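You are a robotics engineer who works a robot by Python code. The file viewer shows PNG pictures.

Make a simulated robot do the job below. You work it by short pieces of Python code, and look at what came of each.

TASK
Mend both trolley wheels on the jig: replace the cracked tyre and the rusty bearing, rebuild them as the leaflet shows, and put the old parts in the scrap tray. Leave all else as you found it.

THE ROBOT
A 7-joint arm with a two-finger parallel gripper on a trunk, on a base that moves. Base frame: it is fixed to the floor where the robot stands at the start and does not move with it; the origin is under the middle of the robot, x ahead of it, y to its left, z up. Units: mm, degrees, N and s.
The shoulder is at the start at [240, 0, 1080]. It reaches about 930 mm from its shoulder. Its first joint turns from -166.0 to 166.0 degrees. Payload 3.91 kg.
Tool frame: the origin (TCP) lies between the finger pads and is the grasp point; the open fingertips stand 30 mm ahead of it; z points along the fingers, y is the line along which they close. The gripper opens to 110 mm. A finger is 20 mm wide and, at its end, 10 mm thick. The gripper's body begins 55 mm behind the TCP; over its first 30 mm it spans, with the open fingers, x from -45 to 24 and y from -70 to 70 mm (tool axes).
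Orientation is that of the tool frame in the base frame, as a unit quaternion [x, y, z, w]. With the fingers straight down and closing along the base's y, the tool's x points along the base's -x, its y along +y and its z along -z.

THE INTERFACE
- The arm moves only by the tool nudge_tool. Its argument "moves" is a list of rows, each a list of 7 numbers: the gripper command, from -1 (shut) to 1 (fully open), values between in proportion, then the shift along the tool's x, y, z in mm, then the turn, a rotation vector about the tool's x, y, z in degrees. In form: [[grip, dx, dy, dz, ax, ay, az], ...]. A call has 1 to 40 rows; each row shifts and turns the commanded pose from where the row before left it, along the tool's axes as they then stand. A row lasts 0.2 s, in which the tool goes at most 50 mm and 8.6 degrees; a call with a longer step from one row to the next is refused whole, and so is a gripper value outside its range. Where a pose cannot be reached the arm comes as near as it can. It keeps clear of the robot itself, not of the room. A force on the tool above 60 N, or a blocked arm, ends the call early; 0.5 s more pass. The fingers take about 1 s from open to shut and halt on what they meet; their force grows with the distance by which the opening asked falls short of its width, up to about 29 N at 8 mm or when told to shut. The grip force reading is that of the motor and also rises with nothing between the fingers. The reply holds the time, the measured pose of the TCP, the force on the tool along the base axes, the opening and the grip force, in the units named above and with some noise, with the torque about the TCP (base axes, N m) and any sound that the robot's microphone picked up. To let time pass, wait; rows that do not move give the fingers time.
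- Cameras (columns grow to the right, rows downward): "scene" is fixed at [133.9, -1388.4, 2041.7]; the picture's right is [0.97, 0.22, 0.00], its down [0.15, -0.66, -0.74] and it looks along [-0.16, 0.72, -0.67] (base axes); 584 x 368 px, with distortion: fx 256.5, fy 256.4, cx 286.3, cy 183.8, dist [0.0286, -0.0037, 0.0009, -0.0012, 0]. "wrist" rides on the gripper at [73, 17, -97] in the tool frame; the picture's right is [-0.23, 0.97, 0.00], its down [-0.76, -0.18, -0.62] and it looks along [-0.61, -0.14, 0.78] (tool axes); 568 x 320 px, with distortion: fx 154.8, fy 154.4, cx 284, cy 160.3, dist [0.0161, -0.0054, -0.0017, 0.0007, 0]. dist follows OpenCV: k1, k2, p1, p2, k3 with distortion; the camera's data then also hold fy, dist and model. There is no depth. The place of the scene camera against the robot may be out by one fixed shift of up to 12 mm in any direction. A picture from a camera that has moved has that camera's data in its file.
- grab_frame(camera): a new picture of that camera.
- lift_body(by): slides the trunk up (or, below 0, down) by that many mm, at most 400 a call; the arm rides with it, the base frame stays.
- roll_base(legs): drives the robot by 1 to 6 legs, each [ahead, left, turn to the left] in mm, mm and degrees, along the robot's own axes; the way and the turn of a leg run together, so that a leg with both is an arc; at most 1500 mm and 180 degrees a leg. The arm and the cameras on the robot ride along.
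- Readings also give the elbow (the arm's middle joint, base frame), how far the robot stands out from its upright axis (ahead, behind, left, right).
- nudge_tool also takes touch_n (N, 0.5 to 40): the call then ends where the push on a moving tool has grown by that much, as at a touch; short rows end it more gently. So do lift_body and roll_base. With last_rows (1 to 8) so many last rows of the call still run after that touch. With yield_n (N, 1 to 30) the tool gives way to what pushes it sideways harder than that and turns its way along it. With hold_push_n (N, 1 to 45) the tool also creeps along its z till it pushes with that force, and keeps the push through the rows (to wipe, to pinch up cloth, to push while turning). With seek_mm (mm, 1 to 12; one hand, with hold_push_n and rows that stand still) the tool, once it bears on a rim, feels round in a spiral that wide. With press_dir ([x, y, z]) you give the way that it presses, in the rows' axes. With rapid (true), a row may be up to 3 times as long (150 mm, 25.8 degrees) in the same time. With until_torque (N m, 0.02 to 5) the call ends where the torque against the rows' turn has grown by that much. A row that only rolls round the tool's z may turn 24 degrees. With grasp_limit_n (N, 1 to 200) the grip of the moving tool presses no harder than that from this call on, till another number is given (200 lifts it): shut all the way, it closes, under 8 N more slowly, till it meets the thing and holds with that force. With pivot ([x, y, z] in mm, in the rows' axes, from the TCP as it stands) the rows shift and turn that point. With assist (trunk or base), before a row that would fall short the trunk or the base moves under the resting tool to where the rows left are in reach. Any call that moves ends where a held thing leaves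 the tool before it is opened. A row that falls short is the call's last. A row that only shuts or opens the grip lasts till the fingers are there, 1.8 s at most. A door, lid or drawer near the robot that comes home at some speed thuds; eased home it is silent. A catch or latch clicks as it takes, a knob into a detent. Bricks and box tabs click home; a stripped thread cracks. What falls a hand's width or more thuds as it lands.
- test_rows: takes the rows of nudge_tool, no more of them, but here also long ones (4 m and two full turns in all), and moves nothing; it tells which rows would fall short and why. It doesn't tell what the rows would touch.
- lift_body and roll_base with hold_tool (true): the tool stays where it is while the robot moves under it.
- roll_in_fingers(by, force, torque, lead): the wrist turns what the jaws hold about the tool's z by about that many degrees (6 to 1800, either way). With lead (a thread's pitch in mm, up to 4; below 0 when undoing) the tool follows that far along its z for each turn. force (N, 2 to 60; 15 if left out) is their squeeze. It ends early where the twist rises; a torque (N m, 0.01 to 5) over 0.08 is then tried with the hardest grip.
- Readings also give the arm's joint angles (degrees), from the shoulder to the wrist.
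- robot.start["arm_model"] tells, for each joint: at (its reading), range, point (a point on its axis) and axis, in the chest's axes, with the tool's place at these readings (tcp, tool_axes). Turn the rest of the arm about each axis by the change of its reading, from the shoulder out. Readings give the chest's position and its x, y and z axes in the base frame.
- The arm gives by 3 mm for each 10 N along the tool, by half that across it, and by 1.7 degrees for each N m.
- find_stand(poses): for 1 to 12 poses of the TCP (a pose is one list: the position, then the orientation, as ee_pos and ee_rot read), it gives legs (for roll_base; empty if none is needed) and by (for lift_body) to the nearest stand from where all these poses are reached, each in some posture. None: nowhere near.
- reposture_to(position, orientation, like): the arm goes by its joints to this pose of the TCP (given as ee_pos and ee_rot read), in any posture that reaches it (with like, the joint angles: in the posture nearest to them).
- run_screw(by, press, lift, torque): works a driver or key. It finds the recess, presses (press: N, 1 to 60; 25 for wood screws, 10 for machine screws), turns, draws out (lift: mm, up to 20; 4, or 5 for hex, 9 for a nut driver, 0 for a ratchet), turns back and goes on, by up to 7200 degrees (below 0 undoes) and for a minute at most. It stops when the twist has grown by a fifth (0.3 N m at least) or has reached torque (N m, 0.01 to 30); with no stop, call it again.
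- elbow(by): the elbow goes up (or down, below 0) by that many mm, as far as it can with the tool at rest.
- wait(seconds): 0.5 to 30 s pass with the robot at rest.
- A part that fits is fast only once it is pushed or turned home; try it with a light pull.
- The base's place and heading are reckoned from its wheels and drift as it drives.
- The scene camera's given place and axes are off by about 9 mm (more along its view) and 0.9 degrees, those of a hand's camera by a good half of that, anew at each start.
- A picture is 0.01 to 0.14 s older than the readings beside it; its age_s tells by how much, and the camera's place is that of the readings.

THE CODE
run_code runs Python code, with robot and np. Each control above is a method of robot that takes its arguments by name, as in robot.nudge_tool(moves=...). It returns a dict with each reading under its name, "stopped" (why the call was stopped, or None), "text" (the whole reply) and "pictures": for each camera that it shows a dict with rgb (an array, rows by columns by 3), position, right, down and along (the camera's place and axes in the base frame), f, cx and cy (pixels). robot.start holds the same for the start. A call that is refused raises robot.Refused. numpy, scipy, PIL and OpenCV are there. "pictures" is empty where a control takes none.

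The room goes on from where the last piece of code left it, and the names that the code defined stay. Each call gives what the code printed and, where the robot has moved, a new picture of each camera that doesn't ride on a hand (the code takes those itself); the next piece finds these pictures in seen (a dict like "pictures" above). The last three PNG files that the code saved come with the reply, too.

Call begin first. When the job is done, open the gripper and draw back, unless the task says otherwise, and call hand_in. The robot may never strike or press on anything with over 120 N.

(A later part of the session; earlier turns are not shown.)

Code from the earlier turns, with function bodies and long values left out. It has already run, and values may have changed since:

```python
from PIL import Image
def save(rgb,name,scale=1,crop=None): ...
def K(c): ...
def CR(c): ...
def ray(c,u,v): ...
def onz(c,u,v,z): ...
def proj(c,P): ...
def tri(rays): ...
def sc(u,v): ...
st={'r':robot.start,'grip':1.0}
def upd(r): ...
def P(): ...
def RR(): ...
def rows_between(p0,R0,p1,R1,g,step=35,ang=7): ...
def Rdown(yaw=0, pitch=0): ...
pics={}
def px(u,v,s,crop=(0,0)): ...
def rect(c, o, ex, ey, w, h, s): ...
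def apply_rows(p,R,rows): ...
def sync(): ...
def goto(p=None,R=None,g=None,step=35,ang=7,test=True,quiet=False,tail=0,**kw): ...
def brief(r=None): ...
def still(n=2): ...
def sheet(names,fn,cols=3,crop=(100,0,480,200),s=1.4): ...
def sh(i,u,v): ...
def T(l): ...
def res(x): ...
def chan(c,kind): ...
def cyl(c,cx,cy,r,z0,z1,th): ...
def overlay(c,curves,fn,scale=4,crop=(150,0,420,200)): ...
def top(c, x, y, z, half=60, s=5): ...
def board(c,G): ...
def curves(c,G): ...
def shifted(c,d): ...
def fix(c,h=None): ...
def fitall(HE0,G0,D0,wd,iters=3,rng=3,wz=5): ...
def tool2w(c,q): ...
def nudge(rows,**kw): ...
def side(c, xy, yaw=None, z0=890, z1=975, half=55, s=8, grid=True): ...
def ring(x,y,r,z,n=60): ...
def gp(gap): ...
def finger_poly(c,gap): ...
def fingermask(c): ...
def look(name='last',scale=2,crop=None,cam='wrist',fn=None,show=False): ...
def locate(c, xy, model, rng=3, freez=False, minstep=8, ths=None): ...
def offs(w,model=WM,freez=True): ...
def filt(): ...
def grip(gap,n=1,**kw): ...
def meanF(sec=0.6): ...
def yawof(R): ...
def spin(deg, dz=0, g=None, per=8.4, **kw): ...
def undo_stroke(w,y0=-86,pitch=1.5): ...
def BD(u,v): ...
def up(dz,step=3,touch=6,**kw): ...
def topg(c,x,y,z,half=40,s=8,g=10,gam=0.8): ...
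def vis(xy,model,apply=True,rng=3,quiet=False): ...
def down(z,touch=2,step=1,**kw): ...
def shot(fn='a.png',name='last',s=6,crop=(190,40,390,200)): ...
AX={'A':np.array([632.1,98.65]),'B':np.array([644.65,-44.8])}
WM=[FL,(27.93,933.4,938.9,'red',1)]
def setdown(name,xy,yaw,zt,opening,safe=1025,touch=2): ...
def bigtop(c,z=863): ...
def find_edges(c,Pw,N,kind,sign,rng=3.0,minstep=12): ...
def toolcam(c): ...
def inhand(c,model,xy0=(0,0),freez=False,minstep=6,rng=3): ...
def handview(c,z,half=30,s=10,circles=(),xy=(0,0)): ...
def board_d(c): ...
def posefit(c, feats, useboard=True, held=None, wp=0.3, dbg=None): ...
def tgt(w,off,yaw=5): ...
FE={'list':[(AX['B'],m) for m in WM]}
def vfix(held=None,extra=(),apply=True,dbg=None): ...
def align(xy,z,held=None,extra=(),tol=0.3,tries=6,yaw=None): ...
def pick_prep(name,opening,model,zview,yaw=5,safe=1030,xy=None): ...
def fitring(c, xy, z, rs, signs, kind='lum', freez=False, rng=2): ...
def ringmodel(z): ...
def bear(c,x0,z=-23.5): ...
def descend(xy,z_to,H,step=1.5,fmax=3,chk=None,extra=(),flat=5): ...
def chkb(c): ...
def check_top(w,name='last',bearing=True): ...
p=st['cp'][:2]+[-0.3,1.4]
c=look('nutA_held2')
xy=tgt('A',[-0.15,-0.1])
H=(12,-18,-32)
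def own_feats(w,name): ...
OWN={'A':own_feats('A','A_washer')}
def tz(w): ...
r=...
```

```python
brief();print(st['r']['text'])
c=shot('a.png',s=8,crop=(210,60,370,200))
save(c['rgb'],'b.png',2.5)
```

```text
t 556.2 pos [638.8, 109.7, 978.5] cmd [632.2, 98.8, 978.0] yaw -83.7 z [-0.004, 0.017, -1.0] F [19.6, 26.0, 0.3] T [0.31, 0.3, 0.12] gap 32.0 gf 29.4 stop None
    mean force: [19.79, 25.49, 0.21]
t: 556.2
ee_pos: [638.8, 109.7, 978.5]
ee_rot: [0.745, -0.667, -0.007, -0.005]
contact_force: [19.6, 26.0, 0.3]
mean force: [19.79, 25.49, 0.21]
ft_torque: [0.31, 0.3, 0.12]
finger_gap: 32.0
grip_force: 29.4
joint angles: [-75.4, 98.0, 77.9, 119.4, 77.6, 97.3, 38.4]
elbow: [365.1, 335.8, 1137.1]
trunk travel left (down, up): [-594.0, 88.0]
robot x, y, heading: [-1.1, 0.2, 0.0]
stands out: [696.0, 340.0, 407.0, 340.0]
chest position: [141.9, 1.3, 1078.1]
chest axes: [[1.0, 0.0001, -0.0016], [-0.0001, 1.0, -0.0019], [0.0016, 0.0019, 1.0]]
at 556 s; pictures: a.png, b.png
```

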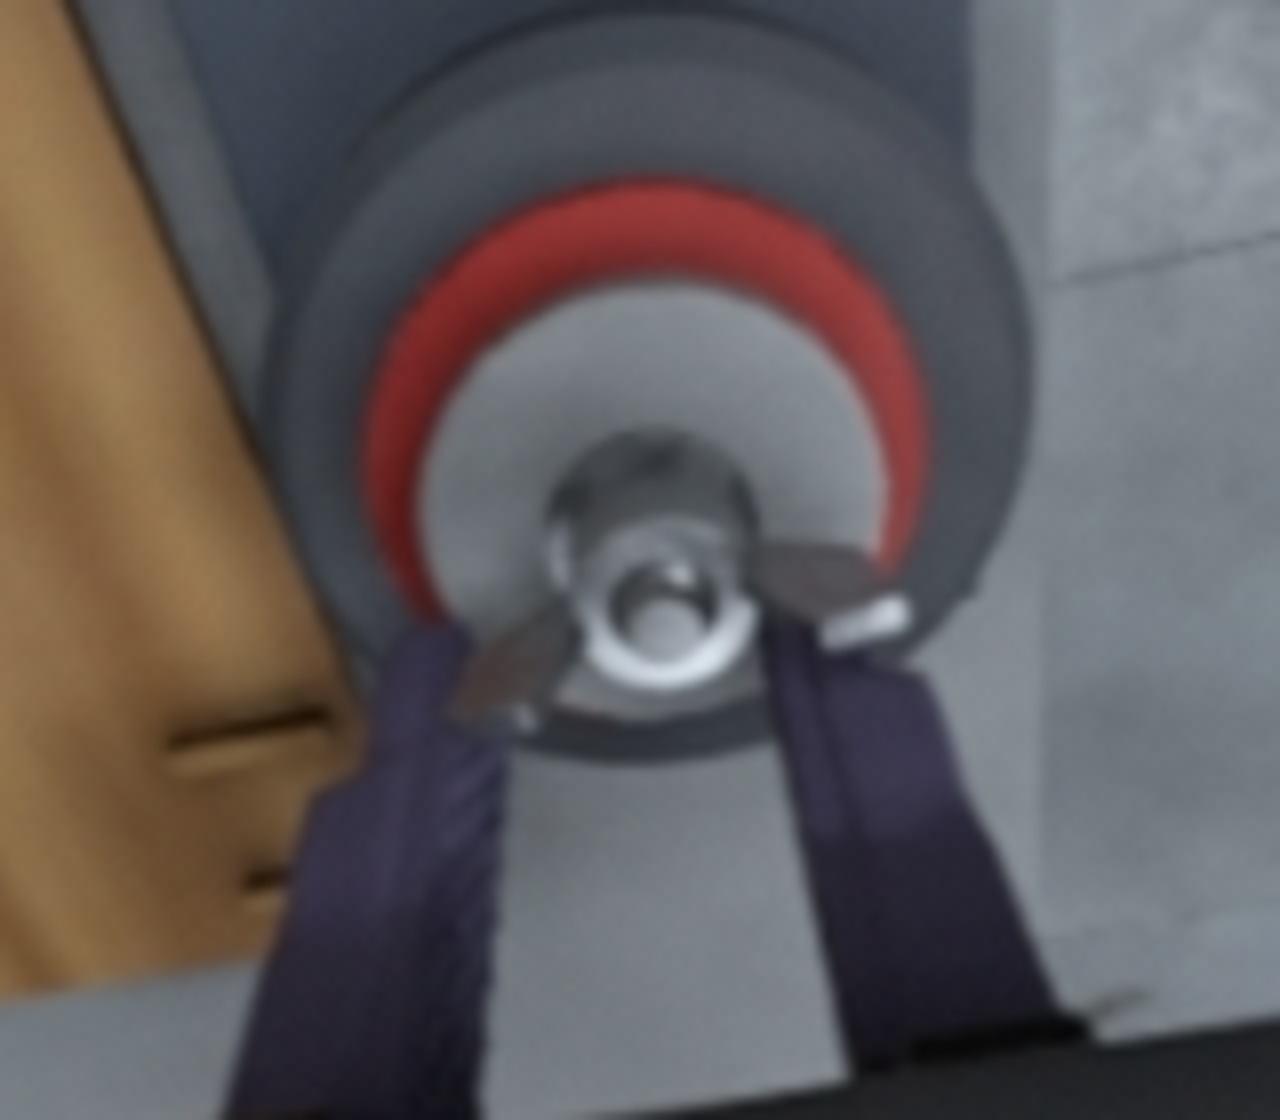

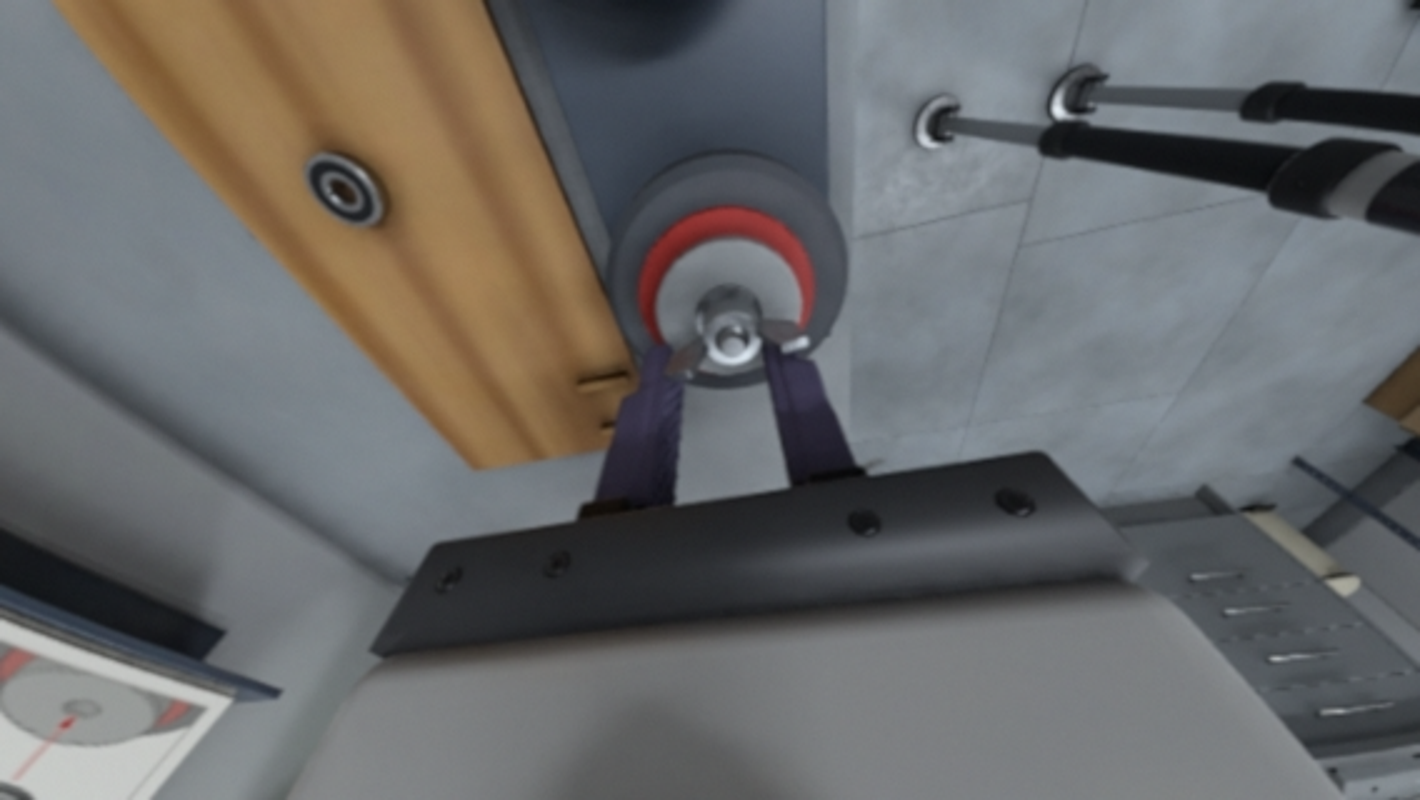

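```python
goto([638.0,110.5,978.5],g=gp(33),step=2,test=False,tail=1);print(meanF())
goto([639.0,116,978.5],g=gp(36),step=2,test=False,tail=1);print(meanF())
grip(66,2)
goto([639.0,116,1015],step=8,test=False,quiet=True)
goto([*AX['A'],1005],Rdown(-85),tail=2)
c=look('nA1');t=posefit(c,FE['list']+OWN['A'])[0];c2=shifted(c,t-c['TP']);print(t)
Image.fromarray(np.hstack([side(c2,AX['A'],-85+180,925,985,35,10),np.pad(topg(c2,*AX['A'],973,30,10,5),((0,0),(0,0),(0,0)))])).save('a.png')
```

```text
t 558.0 pos [638.0, 110.9, 979.8] cmd [638.0, 110.5, 978.5] yaw -85.1 z [0.003, -0.003, -1.0] F [-0.7, -0.1, -0.2] T [-0.01, 0.02, -0.01] gap 33.2 gf 0.2 stop None
[-0.59  0.51  0.09]
t 559.7 pos [637.3, 116.9, 980.4] cmd [639.0, 116.0, 978.5] yaw -85.1 z [0.003, 0.0, -1.0] F [-0.7, -0.3, 0.2] T [0.0, 0.0, 0.02] gap 36.0 gf 0.0 stop None
[-0.07  0.26 -0.04]
t 563.4 pos [630.3, 98.6, 1006.0] cmd [632.1, 98.6, 1005.0] yaw -85.1 z [0.004, -0.001, -1.0] F [0.1, -0.8, -0.1] T [0.01, -0.01, 0.01] gap 66.0 gf 0.1 stop None
    mean force: [-0.35, -0.38, 0.29]
[ 630.59   98.42 1006.38]
at 563 s; pictures: scene, a.png
```

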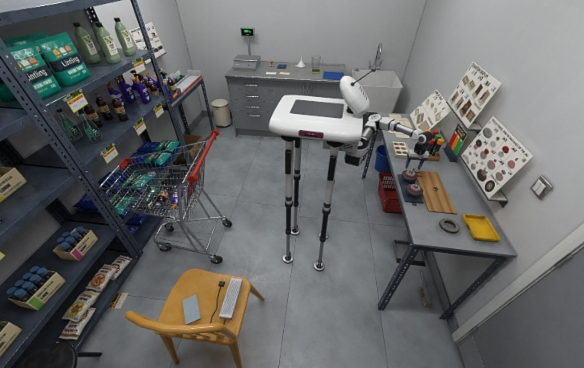

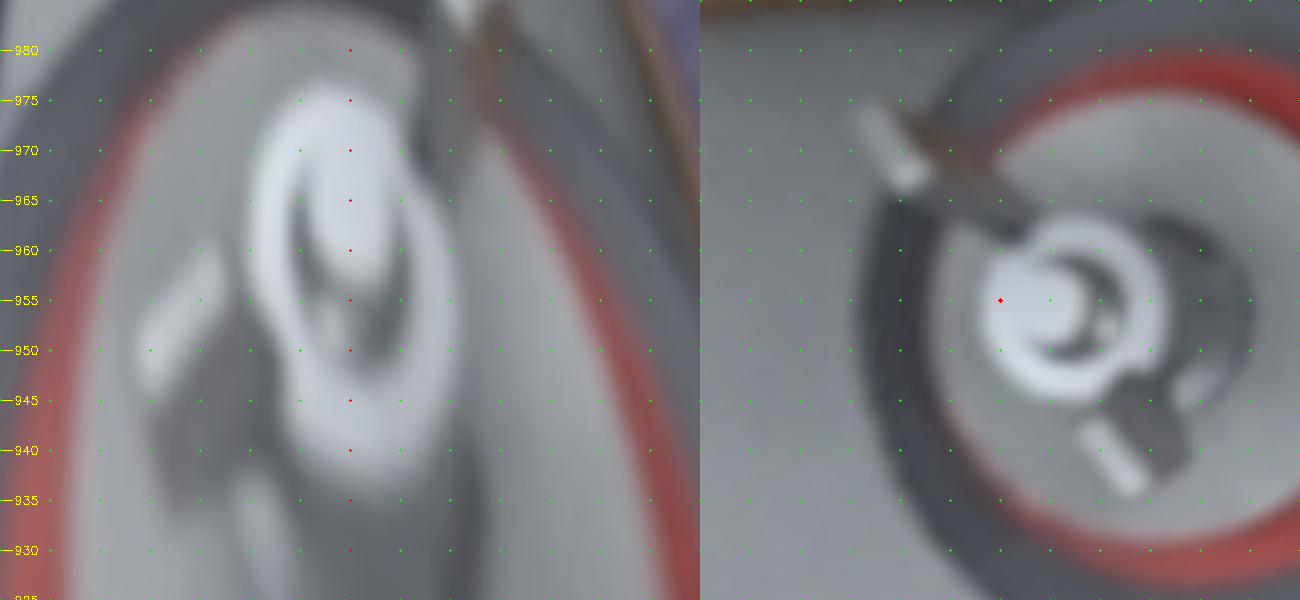

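```python
def tfix(w,apply=True,held=(12,-18,-32)):
    c=look();t,e,n=posefit(c,FE['list']+OWN[w],held=held)
    if apply and e<0.35 and sum(n)>40 and np.linalg.norm(t-st['cp'])<9:
        st['cp']=t.copy();st['var']=0.005;st['lastp']=t.copy()
    return t
def wings(w,z,c=None):
    # heading of the wings, from the two tip tops, by symmetric contrast
    c=c or look();im=topg(c,*AX[w],z,30,8,100);return im
st['cp']=t.copy()
goto([*AX['A'],1005],Rdown(36),quiet=True)
goto([*AX['A'],984],step=8,tail=2,quiet=True);print(tfix('A'))
goto([*AX['A'],980],step=4,tail=2,quiet=True);print(tfix('A'))
im1=wings('A',972.5)
grip(0,2);brief();print(meanF())
nudge([[-1,0,0,-2,0,0,0]]);print(meanF(),tfix('A',False))
nudge([[-1,0,0,2,0,0,0]]);print(meanF(),tfix('A',False))
im2=wings('A',972.5)
Image.fromarray(np.hstack([im1,im2])).save('a.png')
```

```text
[633.08  99.25 984.13]
[633.08  99.26 979.63]
t 570.7 pos [632.5, 98.5, 978.7] cmd [633.1, 99.3, 979.6] yaw 35.7 z [-0.002, -0.001, -1.0] F [0.8, 0.3, 0.1] T [-0.03, 0.02, -0.03] gap 20.2 gf 28.7 stop None
    mean force: [0.17, -0.15, 0.14]
[ 0.64 -0.27  0.08]
[ 2.65  0.02 -5.02] [633.08  99.1  979.69]
[2.61 0.54 0.48] [633.1   99.12 979.72]
at 573 s; pictures: scene, a.png
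```

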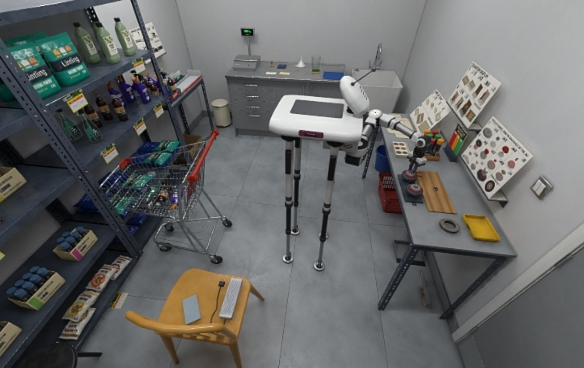

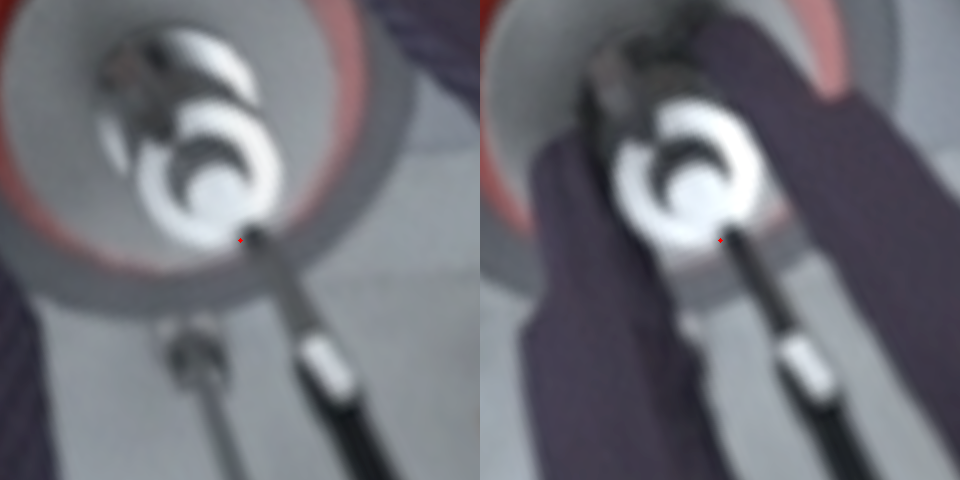

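```python
scr={'A':{'z':979.7,'deg':0}}
def cw(w,deg,chunk=45,tq=0.2):
    s_=scr[w];n=int(np.ceil(deg/chunk));log=[]
    for i in range(n):
        d=deg/n;y0=yawof(st['cR'])
        dz=-1.5*d/360 if s_['z']>974.3 else 0
        r=spin(-d,dz,until_torque=tq)
        done=(y0-yawof(RR()))%360;done=done-360 if done>300 else done
        s_['deg']+=done;s_['z']=max(974.3,s_['z']-1.5*done/360)
        F=np.array(r['contact_force']);log.append((round(float(np.linalg.norm(F[:2])),1),float(F[2]),r['ft_torque'][2],r['finger_gap']))
        if r['stopped']: print(log);brief();return 'stop'
        if np.linalg.norm(F[:2])>12 or abs(F[2])>12 or not 18<r['finger_gap']<21.5 or abs(r['ft_torque'][2])>0.2: print(log);brief();return 'odd'
    print('deg %.0f z %.1f'%(s_['deg'],s_['z']),log);return 'ok'
def regrip(w,yaw):
    grip(62,1)
    d=(yaw-yawof(st['cR']))%360
    d=d-360 if d>270 else d
    if abs(d)>1: spin(d,per=20)
    goto([*AX[w],scr[w]['z']+2],Rdown(yaw),test=False,quiet=True,tail=1);tfix(w)
    goto([*AX[w],scr[w]['z']],Rdown(yaw),test=False,quiet=True,tail=1);t=tfix(w)
    grip(0,2);print(' regrip',t,st['r']['finger_gap'],st['r']['contact_force'])
    return 18<st['r']['finger_gap']<21.5
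r=cw('A',120)
for k in range(3):
    if r!='ok' or not regrip('A',95): break
    r=cw('A',180)
print(r);shot('a.png');
```

```text
deg 120 z 979.2 [(3.2, 1.7, 0.03, 20.2), (4.7, 0.4, 0.06, 20.2), (2.5, 0.4, 0.01, 20.2)]
 regrip [631.97  98.68 979.13] 19.7 [0.6, -0.5, -0.4]
deg 301 z 978.4 [(2.9, -0.3, 0.02, 19.7), (3.9, -0.2, 0.03, 19.7), (3.9, 0.4, 0.06, 19.7), (2.7, 0.2, 0.02, 19.7)]
 regrip [631.18  98.67 977.57] 20.0 [1.0, 1.1, -0.6]
deg 481 z 977.7 [(1.7, -2.1, -0.02, 20.0), (1.6, -2.5, 0.05, 20.0), (1.4, -2.7, -0.01, 20.0), (2.2, -6.4, 0.01, 20.0)]
 regrip [632.26  98.19 977.94] 19.9 [0.6, -0.5, 0.6]
deg 661 z 976.9 [(2.2, -1.0, 0.04, 19.9), (0.9, -2.7, -0.03, 19.9), (2.1, -0.1, 0.02, 19.9), (1.8, 0.7, 0.04, 19.9)]
ok
at 614 s; pictures: scene, a.png
```

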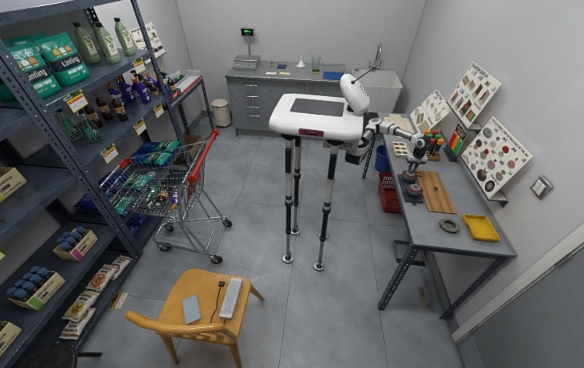

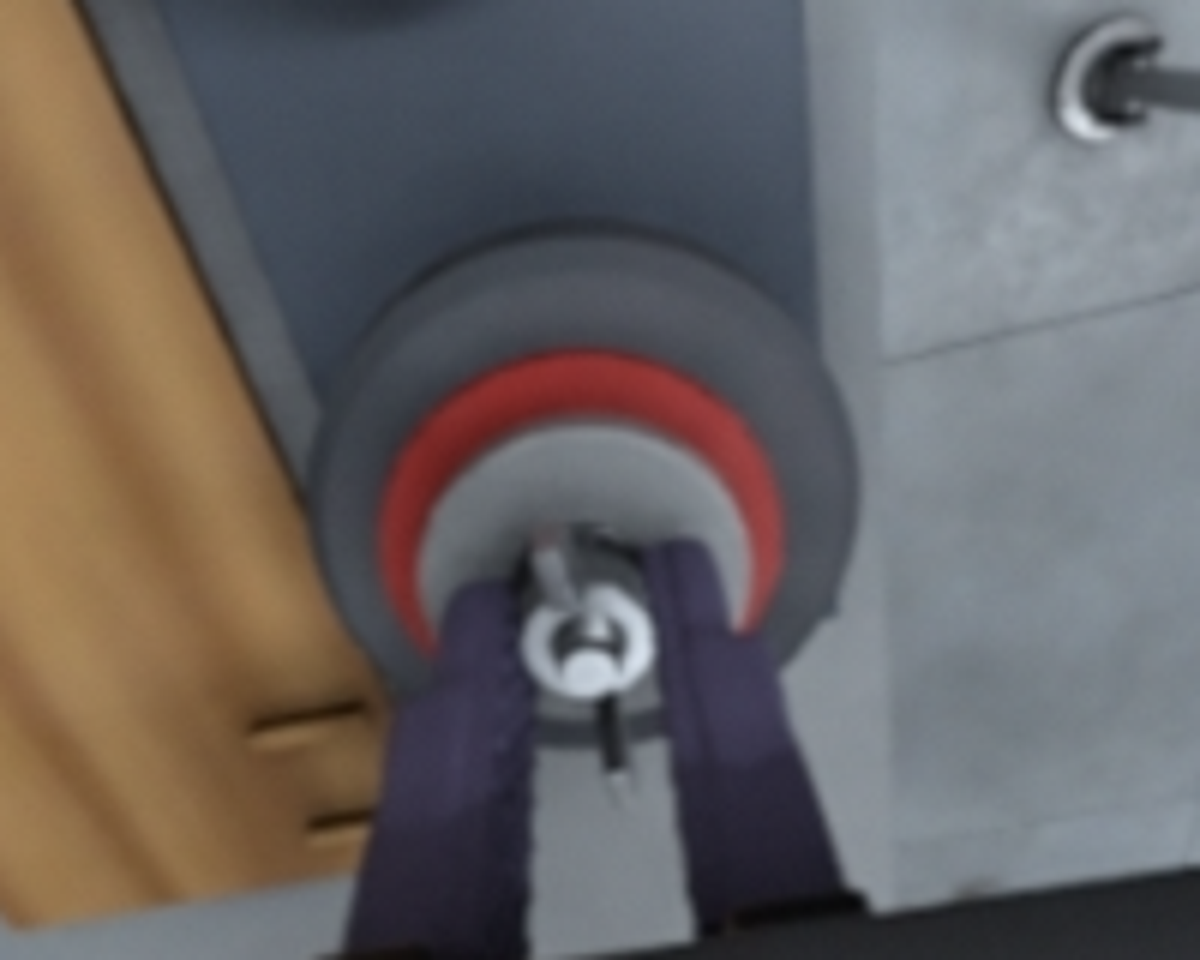

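```python
for k in range(6):
    if r!='ok' or not regrip('A',97 if k==0 else 97): break
    r=cw('A',180)
print(r,scr);shot('a.png');
```

```text
regrip [632.04  98.05 976.82] 20.1 [1.0, -0.3, 0.1]
deg 842 z 976.2 [(4.0, 0.6, 0.07, 20.1), (2.8, 0.2, 0.04, 20.1), (4.8, -0.2, 0.01, 20.1), (4.6, -0.2, 0.01, 20.1)]
 regrip [632.16  98.59 976.92] 19.8 [-1.2, -0.4, -0.6]
deg 1023 z 975.4 [(0.7, -1.1, 0.07, 19.8), (3.0, -0.2, 0.03, 19.8), (0.1, -0.1, 0.09, 19.8), (2.5, -0.1, 0.0, 19.8)]
 regrip [631.56  98.98 975.34] 20.0 [-0.6, -0.1, -0.4]
deg 1203 z 974.7 [(0.6, -0.2, -0.03, 20.0), (2.8, -0.5, 0.06, 20.0), (3.6, -0.9, 0.01, 20.0), (3.1, 0.3, 0.02, 20.0)]
 regrip [631.68  98.58 974.59] 19.9 [2.4, 0.9, 0.0]
[(0.9, -0.8, 0.05, 19.9), (2.8, -0.1, -0.01, 19.0), (0.3, 0.5, -0.26, 18.6)]
t 662.2 pos [632.3, 99.1, 974.1] cmd [632.3, 99.1, 974.1] yaw -9.3 z [0.004, 0.002, -1.0] F [-0.2, 0.2, 0.5] T [-0.02, -0.02, -0.26] gap 18.6 gf 29.1 stop stopped in row 4: the torque grew by the amount asked; the commanded pose is now the measured one
    stopped in row 4: the torque grew by the amount asked; the commanded pose is now the measured one
stop {'A': {'z': 974.3, 'deg': 1309.285124078651}}
at 662 s; pictures: scene, a.png
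```

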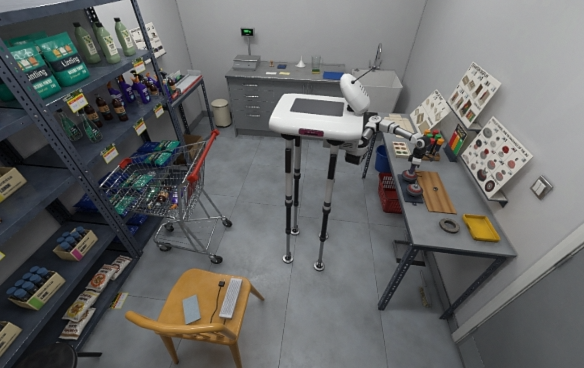

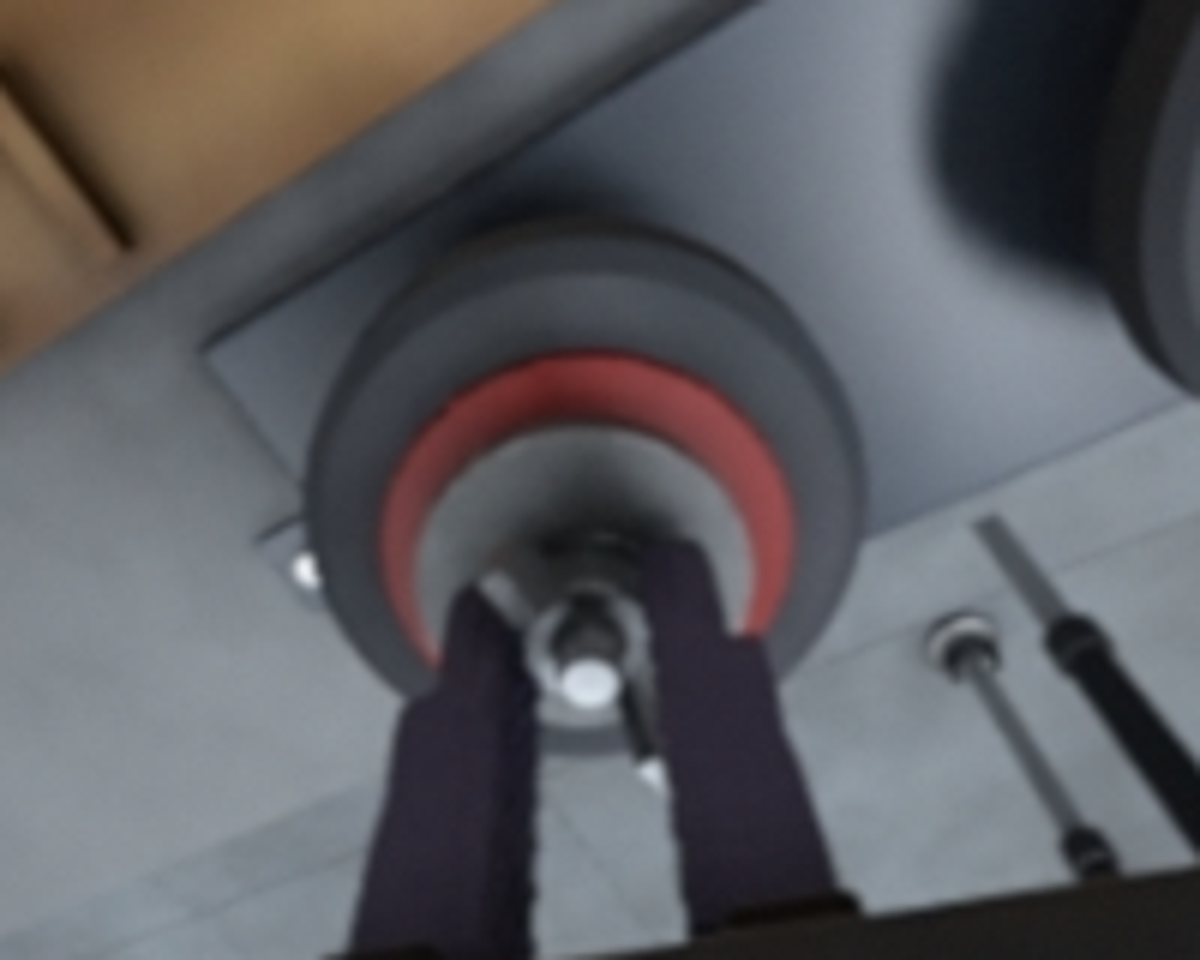

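```python
def wing_angle(w,c=None,z=967.0):
    c=c or look();t=posefit(c,FE['list']+OWN[w],held=(12,-18,-32))[0];c2=shifted(c,t-c['TP'])
    return topg(c2,*AX[w],z,30,7,100)
ims=[wing_angle('A')]
for i in range(14):
    r=spin(-3);r=upd(robot.wait(seconds=0.5));T=r['ft_torque'][2];F=r['mean force']
    print(round(yawof(RR()),1),T,F,r['finger_gap'],[l for l in r['text'].split('\n') if 'sound' in l or 'heard' in l])
    if T>0.42 or np.linalg.norm(F[:2])>10 or r['finger_gap']>22: break
ims.append(wing_angle('A'))
Image.fromarray(np.hstack(ims)).save('a.png');shot('b.png');
```

```text
-11.4 0.23 [0.13, -0.47, -0.29] 18.6 []
-14.3 0.27 [-0.1, 0.12, -0.09] 18.6 []
-17.1 0.28 [-0.03, -0.28, 0.24] 18.7 []
-20.1 0.29 [-1.09, 3.07, 0.19] 18.7 []
-23.0 0.33 [0.04, 0.53, 0.02] 18.6 []
-25.9 0.33 [-0.18, 0.16, 0.22] 19.0 []
-29.3 0.27 [-0.18, -0.19, 0.23] 19.5 []
-32.2 0.26 [-0.11, -0.31, -0.11] 19.4 []
-34.9 0.43 [-0.37, -0.34, 0.33] 19.9 []
at 671 s; pictures: scene, a.png, b.png
```

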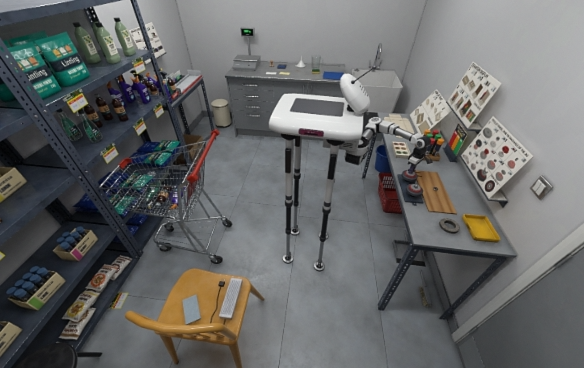

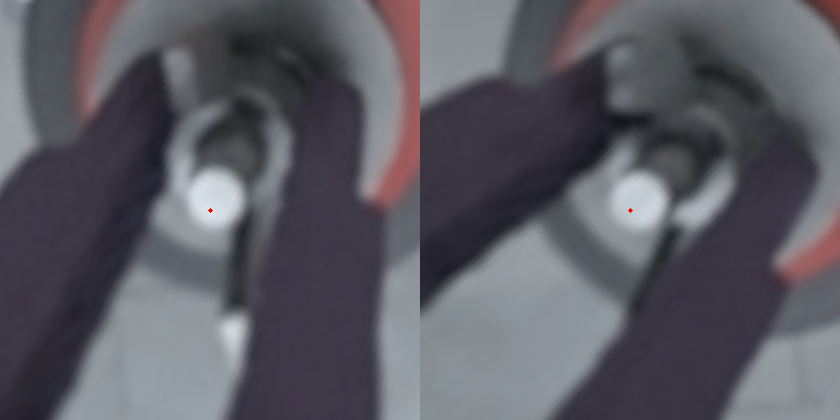

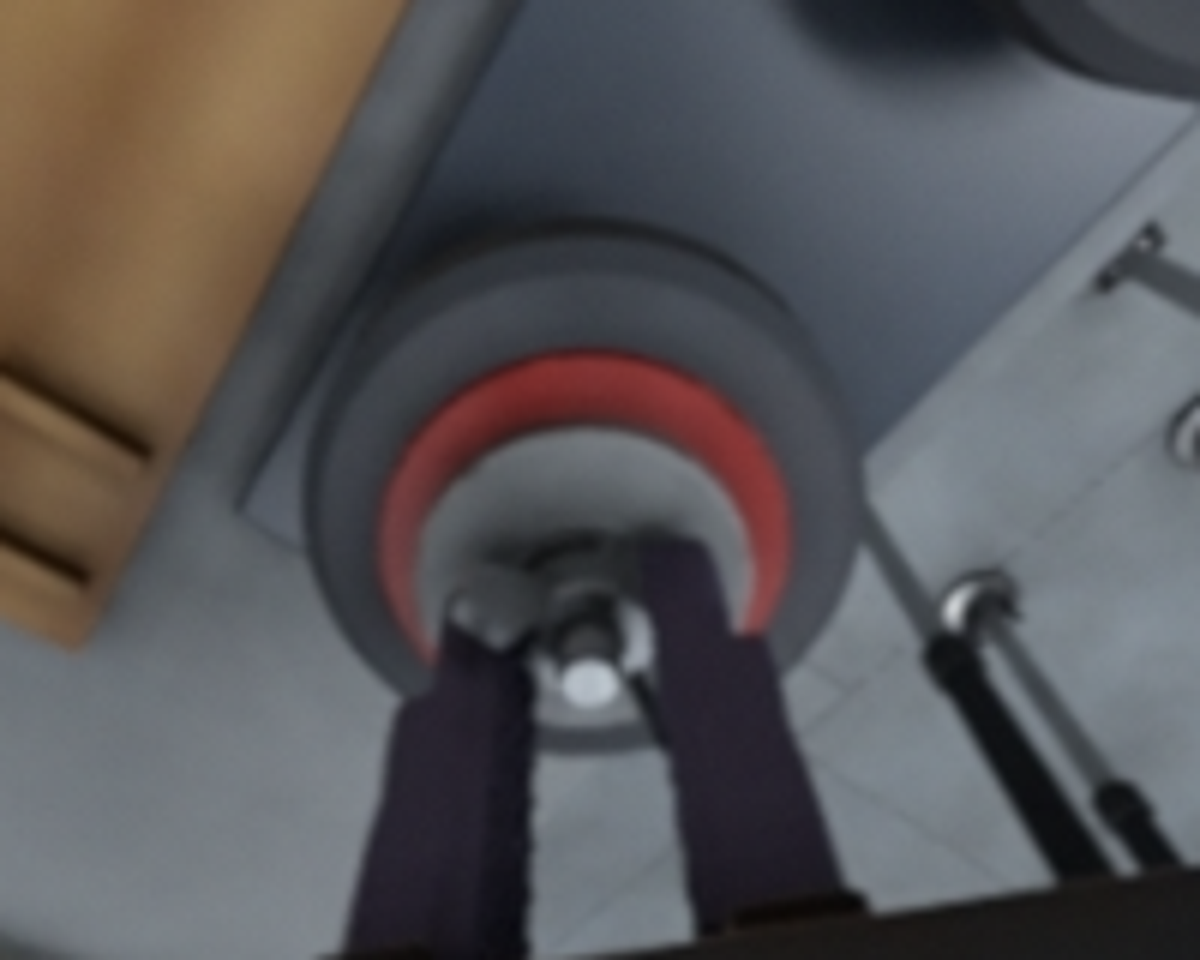

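```python
grip(64,2);brief()
goto([*AX['A'],1025],step=10,quiet=True)
goto([*AX['A'],1025],Rdown(-85),g=1,quiet=True)
goto([*AX['A'],985],tail=2,quiet=True);c=look('A_done1');t=posefit(c,FE['list']+OWN['A'])[0];ca=shifted(c,t-c['TP'])
goto([*AX['A'],1030],quiet=True)
goto([640,98,1030],Rdown(-175),quiet=True)
goto([620,98,980.],Rdown(-175,-32),tail=2);c=look('sA5')
Image.fromarray(np.hstack([side(fix(pics['sA1']),AX['A'],5,895,975,55,8),side(c,AX['A'],5,895,975,55,8)])).save('a.png')
Image.fromarray(side(ca,AX['A'],95,925,985,35,10)).save('b.png')
goto([635,98,1030],Rdown(-175),quiet=True)
```

```text
t 672.4 pos [632.2, 99.5, 975.2] cmd [632.3, 99.1, 974.1] yaw -35.6 z [0.0, -0.0, -1.0] F [-0.9, 0.5, 0.2] T [0.0, 0.03, 0.02] gap 64.4 gf 0.0 stop None
    mean force: [0.14, -0.09, -0.01]
t 682.4 pos [620.3, 96.4, 980.5] cmd [620.1, 97.7, 980.1] yaw -174.6 z [0.531, 0.046, -0.846] F [0.5, -0.1, 0.1] T [0.02, 0.0, 0.02] gap 109.7 gf 0.1 stop None
    mean force: [0.15, 0.2, -0.24]
at 684 s; pictures: scene, a.png, b.png
```

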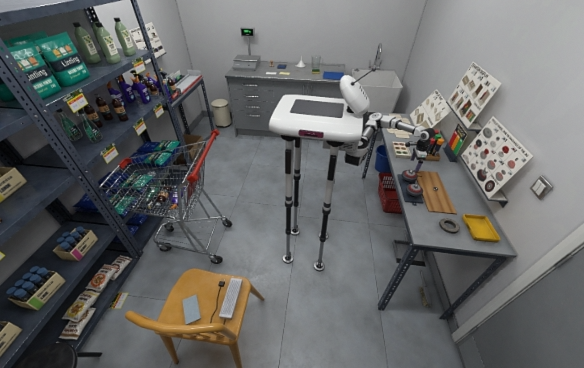

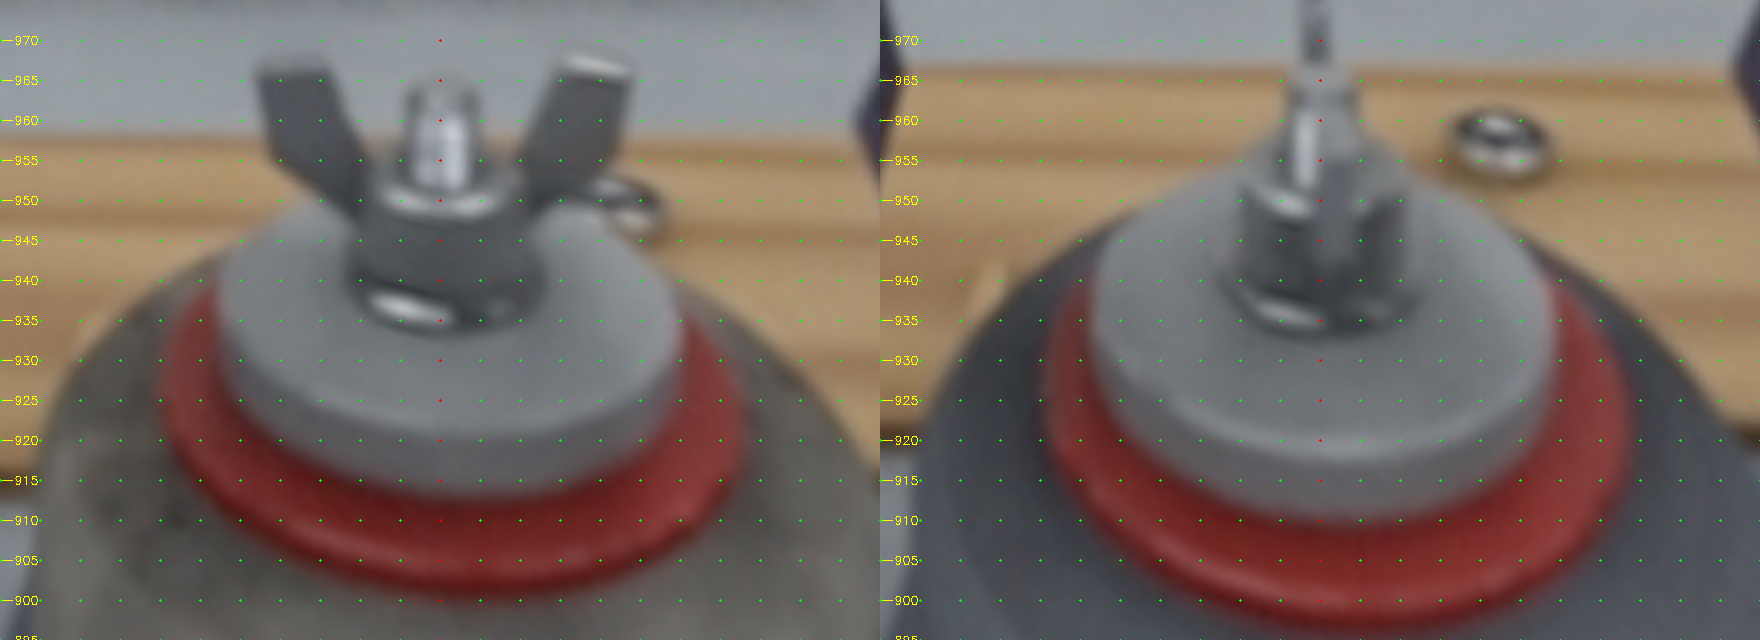

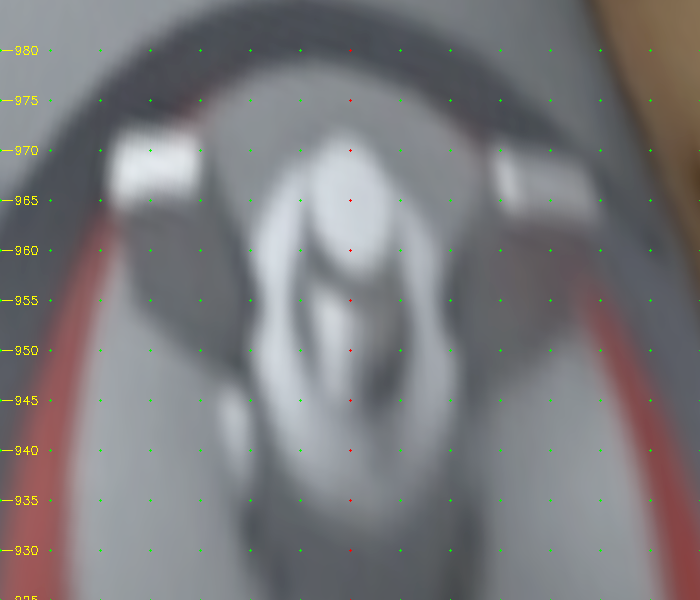

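```python
goto([*AX['B'],1030],Rdown(-85),g=gp(62),quiet=True)
goto([*AX['B'],1020],Rdown(5),quiet=True)
refs=[]
for z in (1010,990,978):
    goto([*AX['B'],z],tail=2,quiet=True,step=15);c=look('refB%d'%z)
    t,e,n=posefit(c,[(AX['B'],m) for m in WM]);c2=shifted(c,t-c['TP']);c2['TP']=t
    o=[locate(c2,AX['A'],[m]) for m in WM];print(t,n,o);refs.append([a[0][:2] for a in o])
refs=np.array(refs).mean(0)
FE_A=FE['list'];FE['list']=[(refs[i],WM[i]) for i in range(2)]
OWN['B']=[(AX['B'],m) for m in WM]
for z in (1010,990,978): print(posefit(fix(pics['refB%d'%z]),FE['list']))
Image.fromarray(topg(c2,*AX['B'],964.6,15,16,5)).save('b.png')
goto([*AX['B'],1005],step=15,quiet=True)
goto([*AX['B'],1005],Rdown(-84.5),quiet=True)
goto([*AX['B'],978],step=10,tail=2,quiet=True);print(tfix('B'))
goto([*AX['B'],974.5],step=4,tail=2,quiet=True);print(tfix('B'))
grip(0,2);brief()
for i in range(10):
    r=spin(4);print(round(yawof(RR()),1),r['ft_torque'][2],r['contact_force'],r['finger_gap'])
    if abs(r['ft_torque'][2])>0.5 or r['finger_gap']>22: break
Image.fromarray(wing_angle('B')).save('a.png')
```

```text
[ 644.5   -44.16 1008.83] [46, 45, 77] [(array([632.81,  97.88,  -0.  ]), 0.11056464669213742, 33), (array([632.58,  98.83,  -0.  ]), 0.12610467896198096, 29)]
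[644.66 -44.69 989.49] [35, 38, 75] [(array([632.73,  97.96,  -0.  ]), 0.16892740747756352, 33), (array([632.54,  98.67,  -0.  ]), 0.14599023086195126, 28)]
[644.38 -44.66 977.59] [25, 29, 72] [(array([632.77,  97.82,  -0.  ]), 0.13989228288583166, 33), (array([632.66,  98.85,  -0.  ]), 0.14114867053704963, 27)]
(array([ 644.53,  -44.26, 1008.94]), 0.09785688513484811, [33, 29, 77])
(array([644.66, -44.64, 989.48]), 0.13072011223894583, [33, 28, 75])
(array([644.41, -44.86, 977.78]), 0.12418171496322988, [32, 26, 72])
[644.22 -45.26 977.01]
[645.47 -44.83 973.91]
t 699.3 pos [644.4, -44.0, 973.5] cmd [645.5, -44.8, 973.9] yaw -84.5 z [-0.006, -0.003, -1.0] F [-2.2, 0.8, 0.3] T [0.0, 0.03, -0.03] gap 19.7 gf 29.6 stop None
    mean force: [-0.87, -0.18, -0.06]
-80.8 -0.12 [-0.4, 0.0, 0.1] 19.6
-76.8 -0.06 [-0.6, 0.1, -2.5] 19.7
-72.8 -0.06 [-3.2, 0.2, -1.7] 19.7
-68.7 0.02 [-3.1, -0.5, 0.5] 19.0
-64.7 -0.03 [-2.3, -0.5, -1.4] 18.6
-61.2 -0.24 [-2.2, -0.7, 0.2] 18.6
-57.2 -0.31 [-2.3, -0.2, 0.5] 18.6
-53.1 -0.28 [-2.6, 0.6, 0.7] 18.6
-48.9 -0.24 [-4.0, 2.0, -0.1] 18.6
-44.8 -0.17 [-3.1, 0.8, -1.2] 18.6
at 705 s; pictures: scene, b.png, a.png
```

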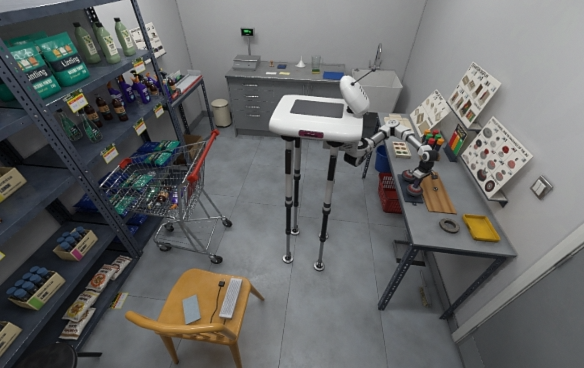

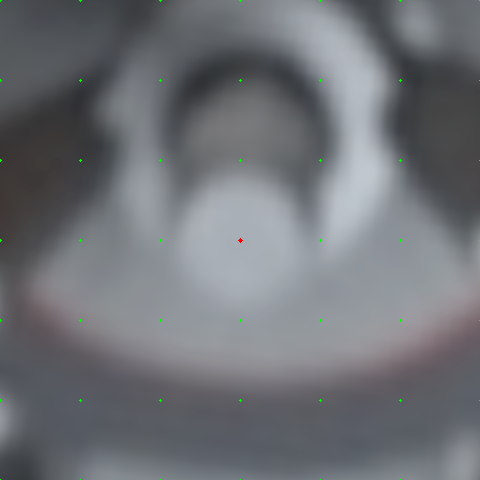

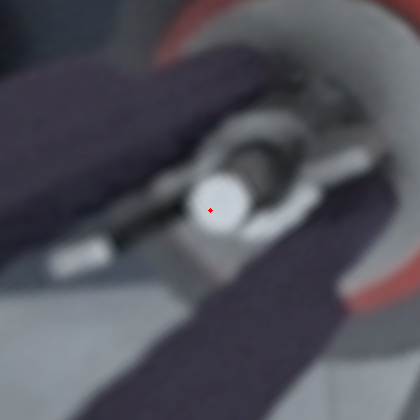

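```python
spin(20);print(st['r']['ft_torque'],st['r']['finger_gap'])
grip(40,2)
Image.fromarray(wing_angle('B')).save('a.png')
und={'deg':35,'z':974.4}
def ccw(w,deg,chunk=45):
    n=int(np.ceil(deg/chunk));log=[]
    for i in range(n):
        d=deg/n;r=spin(d,1.5*d/360)
        und['deg']+=d;und['z']+=1.5*d/360
        F=np.array(r['contact_force']);log.append((round(float(np.linalg.norm(F[:2])),1),float(F[2]),r['ft_torque'][2],r['finger_gap']))
        if r['stopped'] or np.linalg.norm(F[:2])>12 or abs(F[2])>12 or not 18<r['finger_gap']<21.5 or abs(r['ft_torque'][2])>0.2: print(log);brief();return 'odd'
    print('deg %.0f z %.1f'%(und['deg'],und['z']),log);return 'ok'
def regrip_u(w,yaw):
    grip(62,1)
    d=(yaw-yawof(st['cR']))%360
    d=d-360 if d>90 else d
    if abs(d)>1: spin(d,per=20)
    goto([*AX[w],und['z']+2],Rdown(yaw),test=False,quiet=True,tail=1);tfix(w)
    goto([*AX[w],und['z']],Rdown(yaw),test=False,quiet=True,tail=1);t=tfix(w)
    grip(0,2);print(' regrip',t,st['r']['finger_gap'],st['r']['contact_force'])
    return 18<st['r']['finger_gap']<21.5
def pulltest():
    nudge([[-1,0,0,-2.5,0,0,0]]);F1=meanF(0.5);free=F1[2]>-1.5;print('  pull',F1,free)
    if not free: nudge([[-1,0,0,2.5,0,0,0]])
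    return free
free=False
r='ok' if regrip_u('B',-50) else 'bad'
if r=='ok': r=ccw('B',142)
for k in range(4):
    if r!='ok' or not regrip_u('B',-88): break
    r=ccw('B',180)
    if r=='ok':
        free=pulltest()
        if free: break
print(r,free);shot('b.png');
```

```text
[0.01, 0.12, -0.02] 18.6
 regrip [643.97 -44.31 974.87] 19.8 [0.9, -0.6, 0.6]
deg 177 z 975.0 [(2.9, 2.1, -0.01, 19.8), (1.4, 1.5, -0.05, 19.8), (4.0, 0.0, -0.02, 19.8), (2.6, 2.6, -0.04, 19.8)]
 regrip [644.59 -44.8  975.  ] 19.9 [-0.8, -0.1, 0.5]
deg 357 z 975.7 [(1.0, 3.3, -0.02, 19.9), (3.3, 0.6, -0.03, 19.9), (3.4, -0.6, -0.02, 19.9), (2.5, 3.2, -0.05, 19.9)]
  pull [ 1.3  -3.32 -4.09] False
 regrip [644.83 -45.13 975.79] 20.0 [-0.2, 0.3, 0.4]
deg 537 z 976.5 [(0.9, 1.0, -0.04, 20.0), (2.9, 3.6, -0.01, 20.0), (2.2, 2.8, -0.02, 20.0), (2.6, 2.2, -0.01, 20.0)]
  pull [-3.8   2.03 -1.96] False
 regrip [644.5  -44.51 977.3 ] 20.0 [1.5, -0.5, 0.3]
deg 717 z 977.2 [(1.7, 2.9, -0.05, 20.0), (3.4, 5.6, -0.06, 20.0), (4.0, 4.8, -0.05, 20.0), (6.9, 5.4, -0.03, 20.0)]
  pull [ 1.08 -3.94 -1.79] False
 regrip [644.54 -44.48 976.71] 19.9 [0.2, 0.6, -0.1]
deg 897 z 978.0 [(3.4, 3.0, -0.05, 19.9), (4.0, 3.1, 0.02, 19.9), (3.5, 2.9, -0.03, 19.8), (5.3, 2.2, -0.05, 19.8)]
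  pull [ 2.   -5.   -3.11] False
ok False
at 771 s; pictures: scene, a.png, b.png
```

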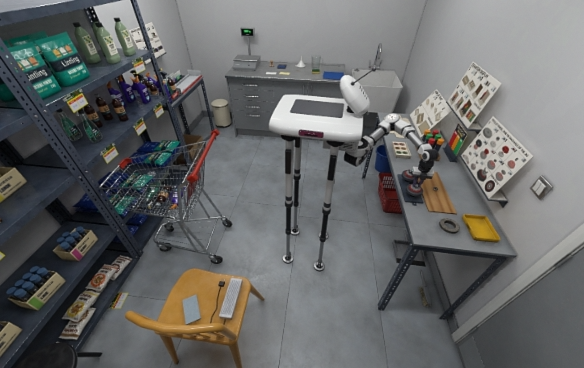

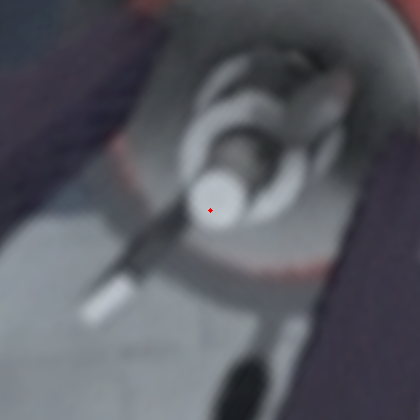

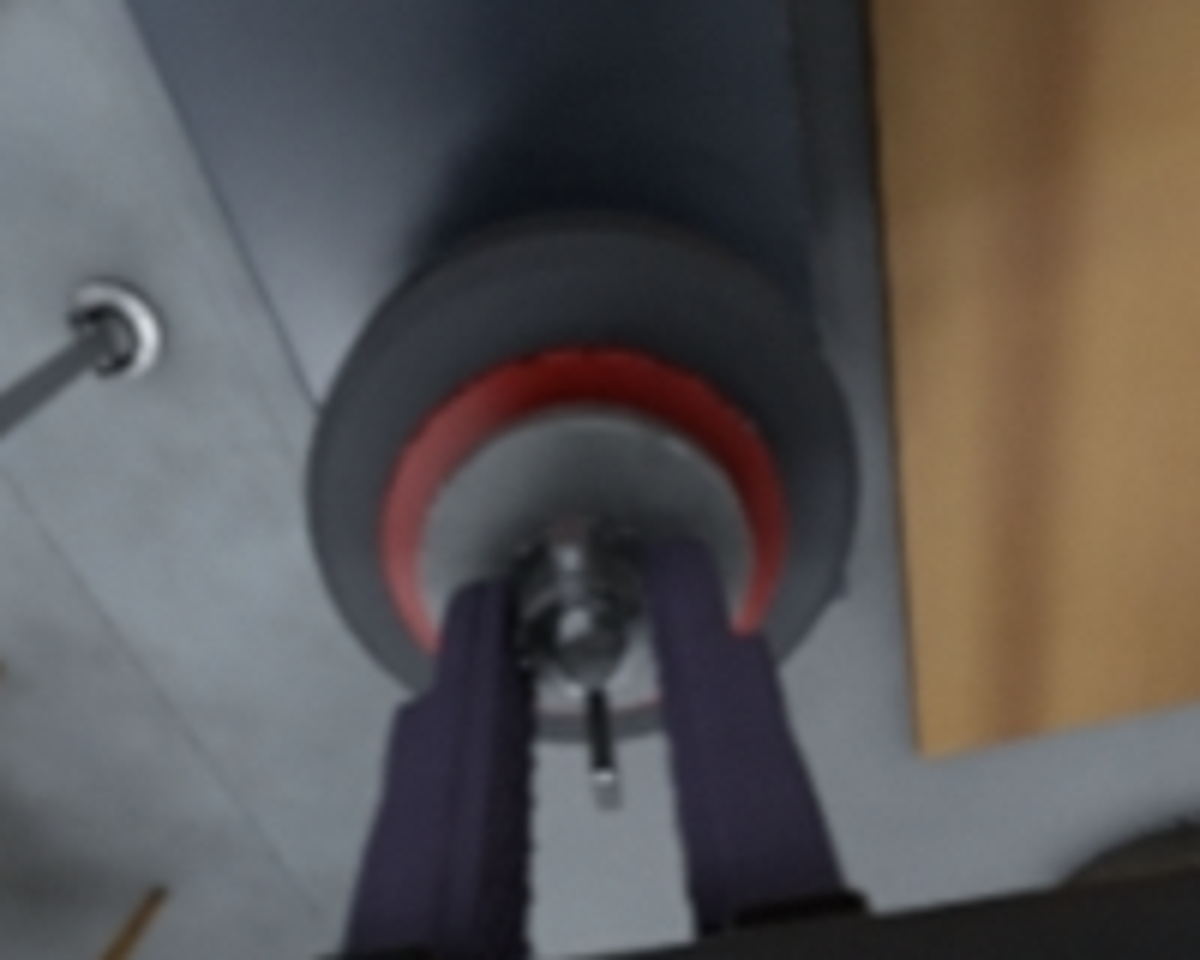

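```python
for k in range(2):
    if r!='ok' or not regrip_u('B',-88): break
    r=ccw('B',180)
if r=='ok' and regrip_u('B',-88):
    r=ccw('B',90)
if r=='ok' and regrip_u('B',2-90+90):
    nudge([[-1,0,0,-1.5,0,0,0]])
    for i in range(5):
        rr=spin(18,0.08);und['deg']+=18;print(und['deg'],rr['ft_torque'][2],rr['contact_force'],rr['finger_gap'])
        if abs(rr['ft_torque'][2])>0.18: break
print(r,und,yawof(RR()),st['r']['joint angles']);print(meanF());shot('b.png');
```

```text
regrip [644.62 -44.34 978.49] 19.9 [-0.6, 0.0, -0.1]
deg 1077 z 978.7 [(2.1, 1.1, 0.01, 19.9), (4.0, 2.7, -0.04, 19.9), (2.4, 2.6, -0.04, 19.9), (0.5, 2.7, -0.01, 19.6)]
 regrip [644.68 -45.15 978.84] 19.7 [0.4, -0.7, 0.1]
deg 1257 z 979.5 [(0.5, 0.9, -0.02, 19.7), (4.0, 2.8, -0.03, 19.7), (1.4, 0.1, -0.03, 19.7), (0.4, 3.7, -0.02, 19.7)]
 regrip [644.88 -44.19 979.84] 19.9 [0.0, -0.4, -0.1]
deg 1347 z 979.9 [(0.7, 0.4, 0.0, 19.9), (1.7, 0.1, -0.03, 18.8)]
 regrip [645.08 -44.85 980.65] 18.6 [-0.2, 0.2, -0.4]
1365.0 -0.02 [-1.5, 0.5, -3.6] 18.6
1383.0 -0.04 [-0.7, -0.2, -3.2] 18.6
1401.0 -0.04 [-3.4, -1.0, -2.2] 18.6
1419.0 -0.05 [-0.7, 2.3, 0.3] 18.6
1437.0 -0.04 [-2.5, 0.0, 0.3] 18.6
ok {'deg': 1437.0, 'z': 979.8666666666667} 91.78293064618325 [-56.8, 112.2, 86.1, 120.1, 68.6, 82.2, -154.4]
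[-2.89 -0.55  0.23]
at 813 s; pictures: scene, b.png
```

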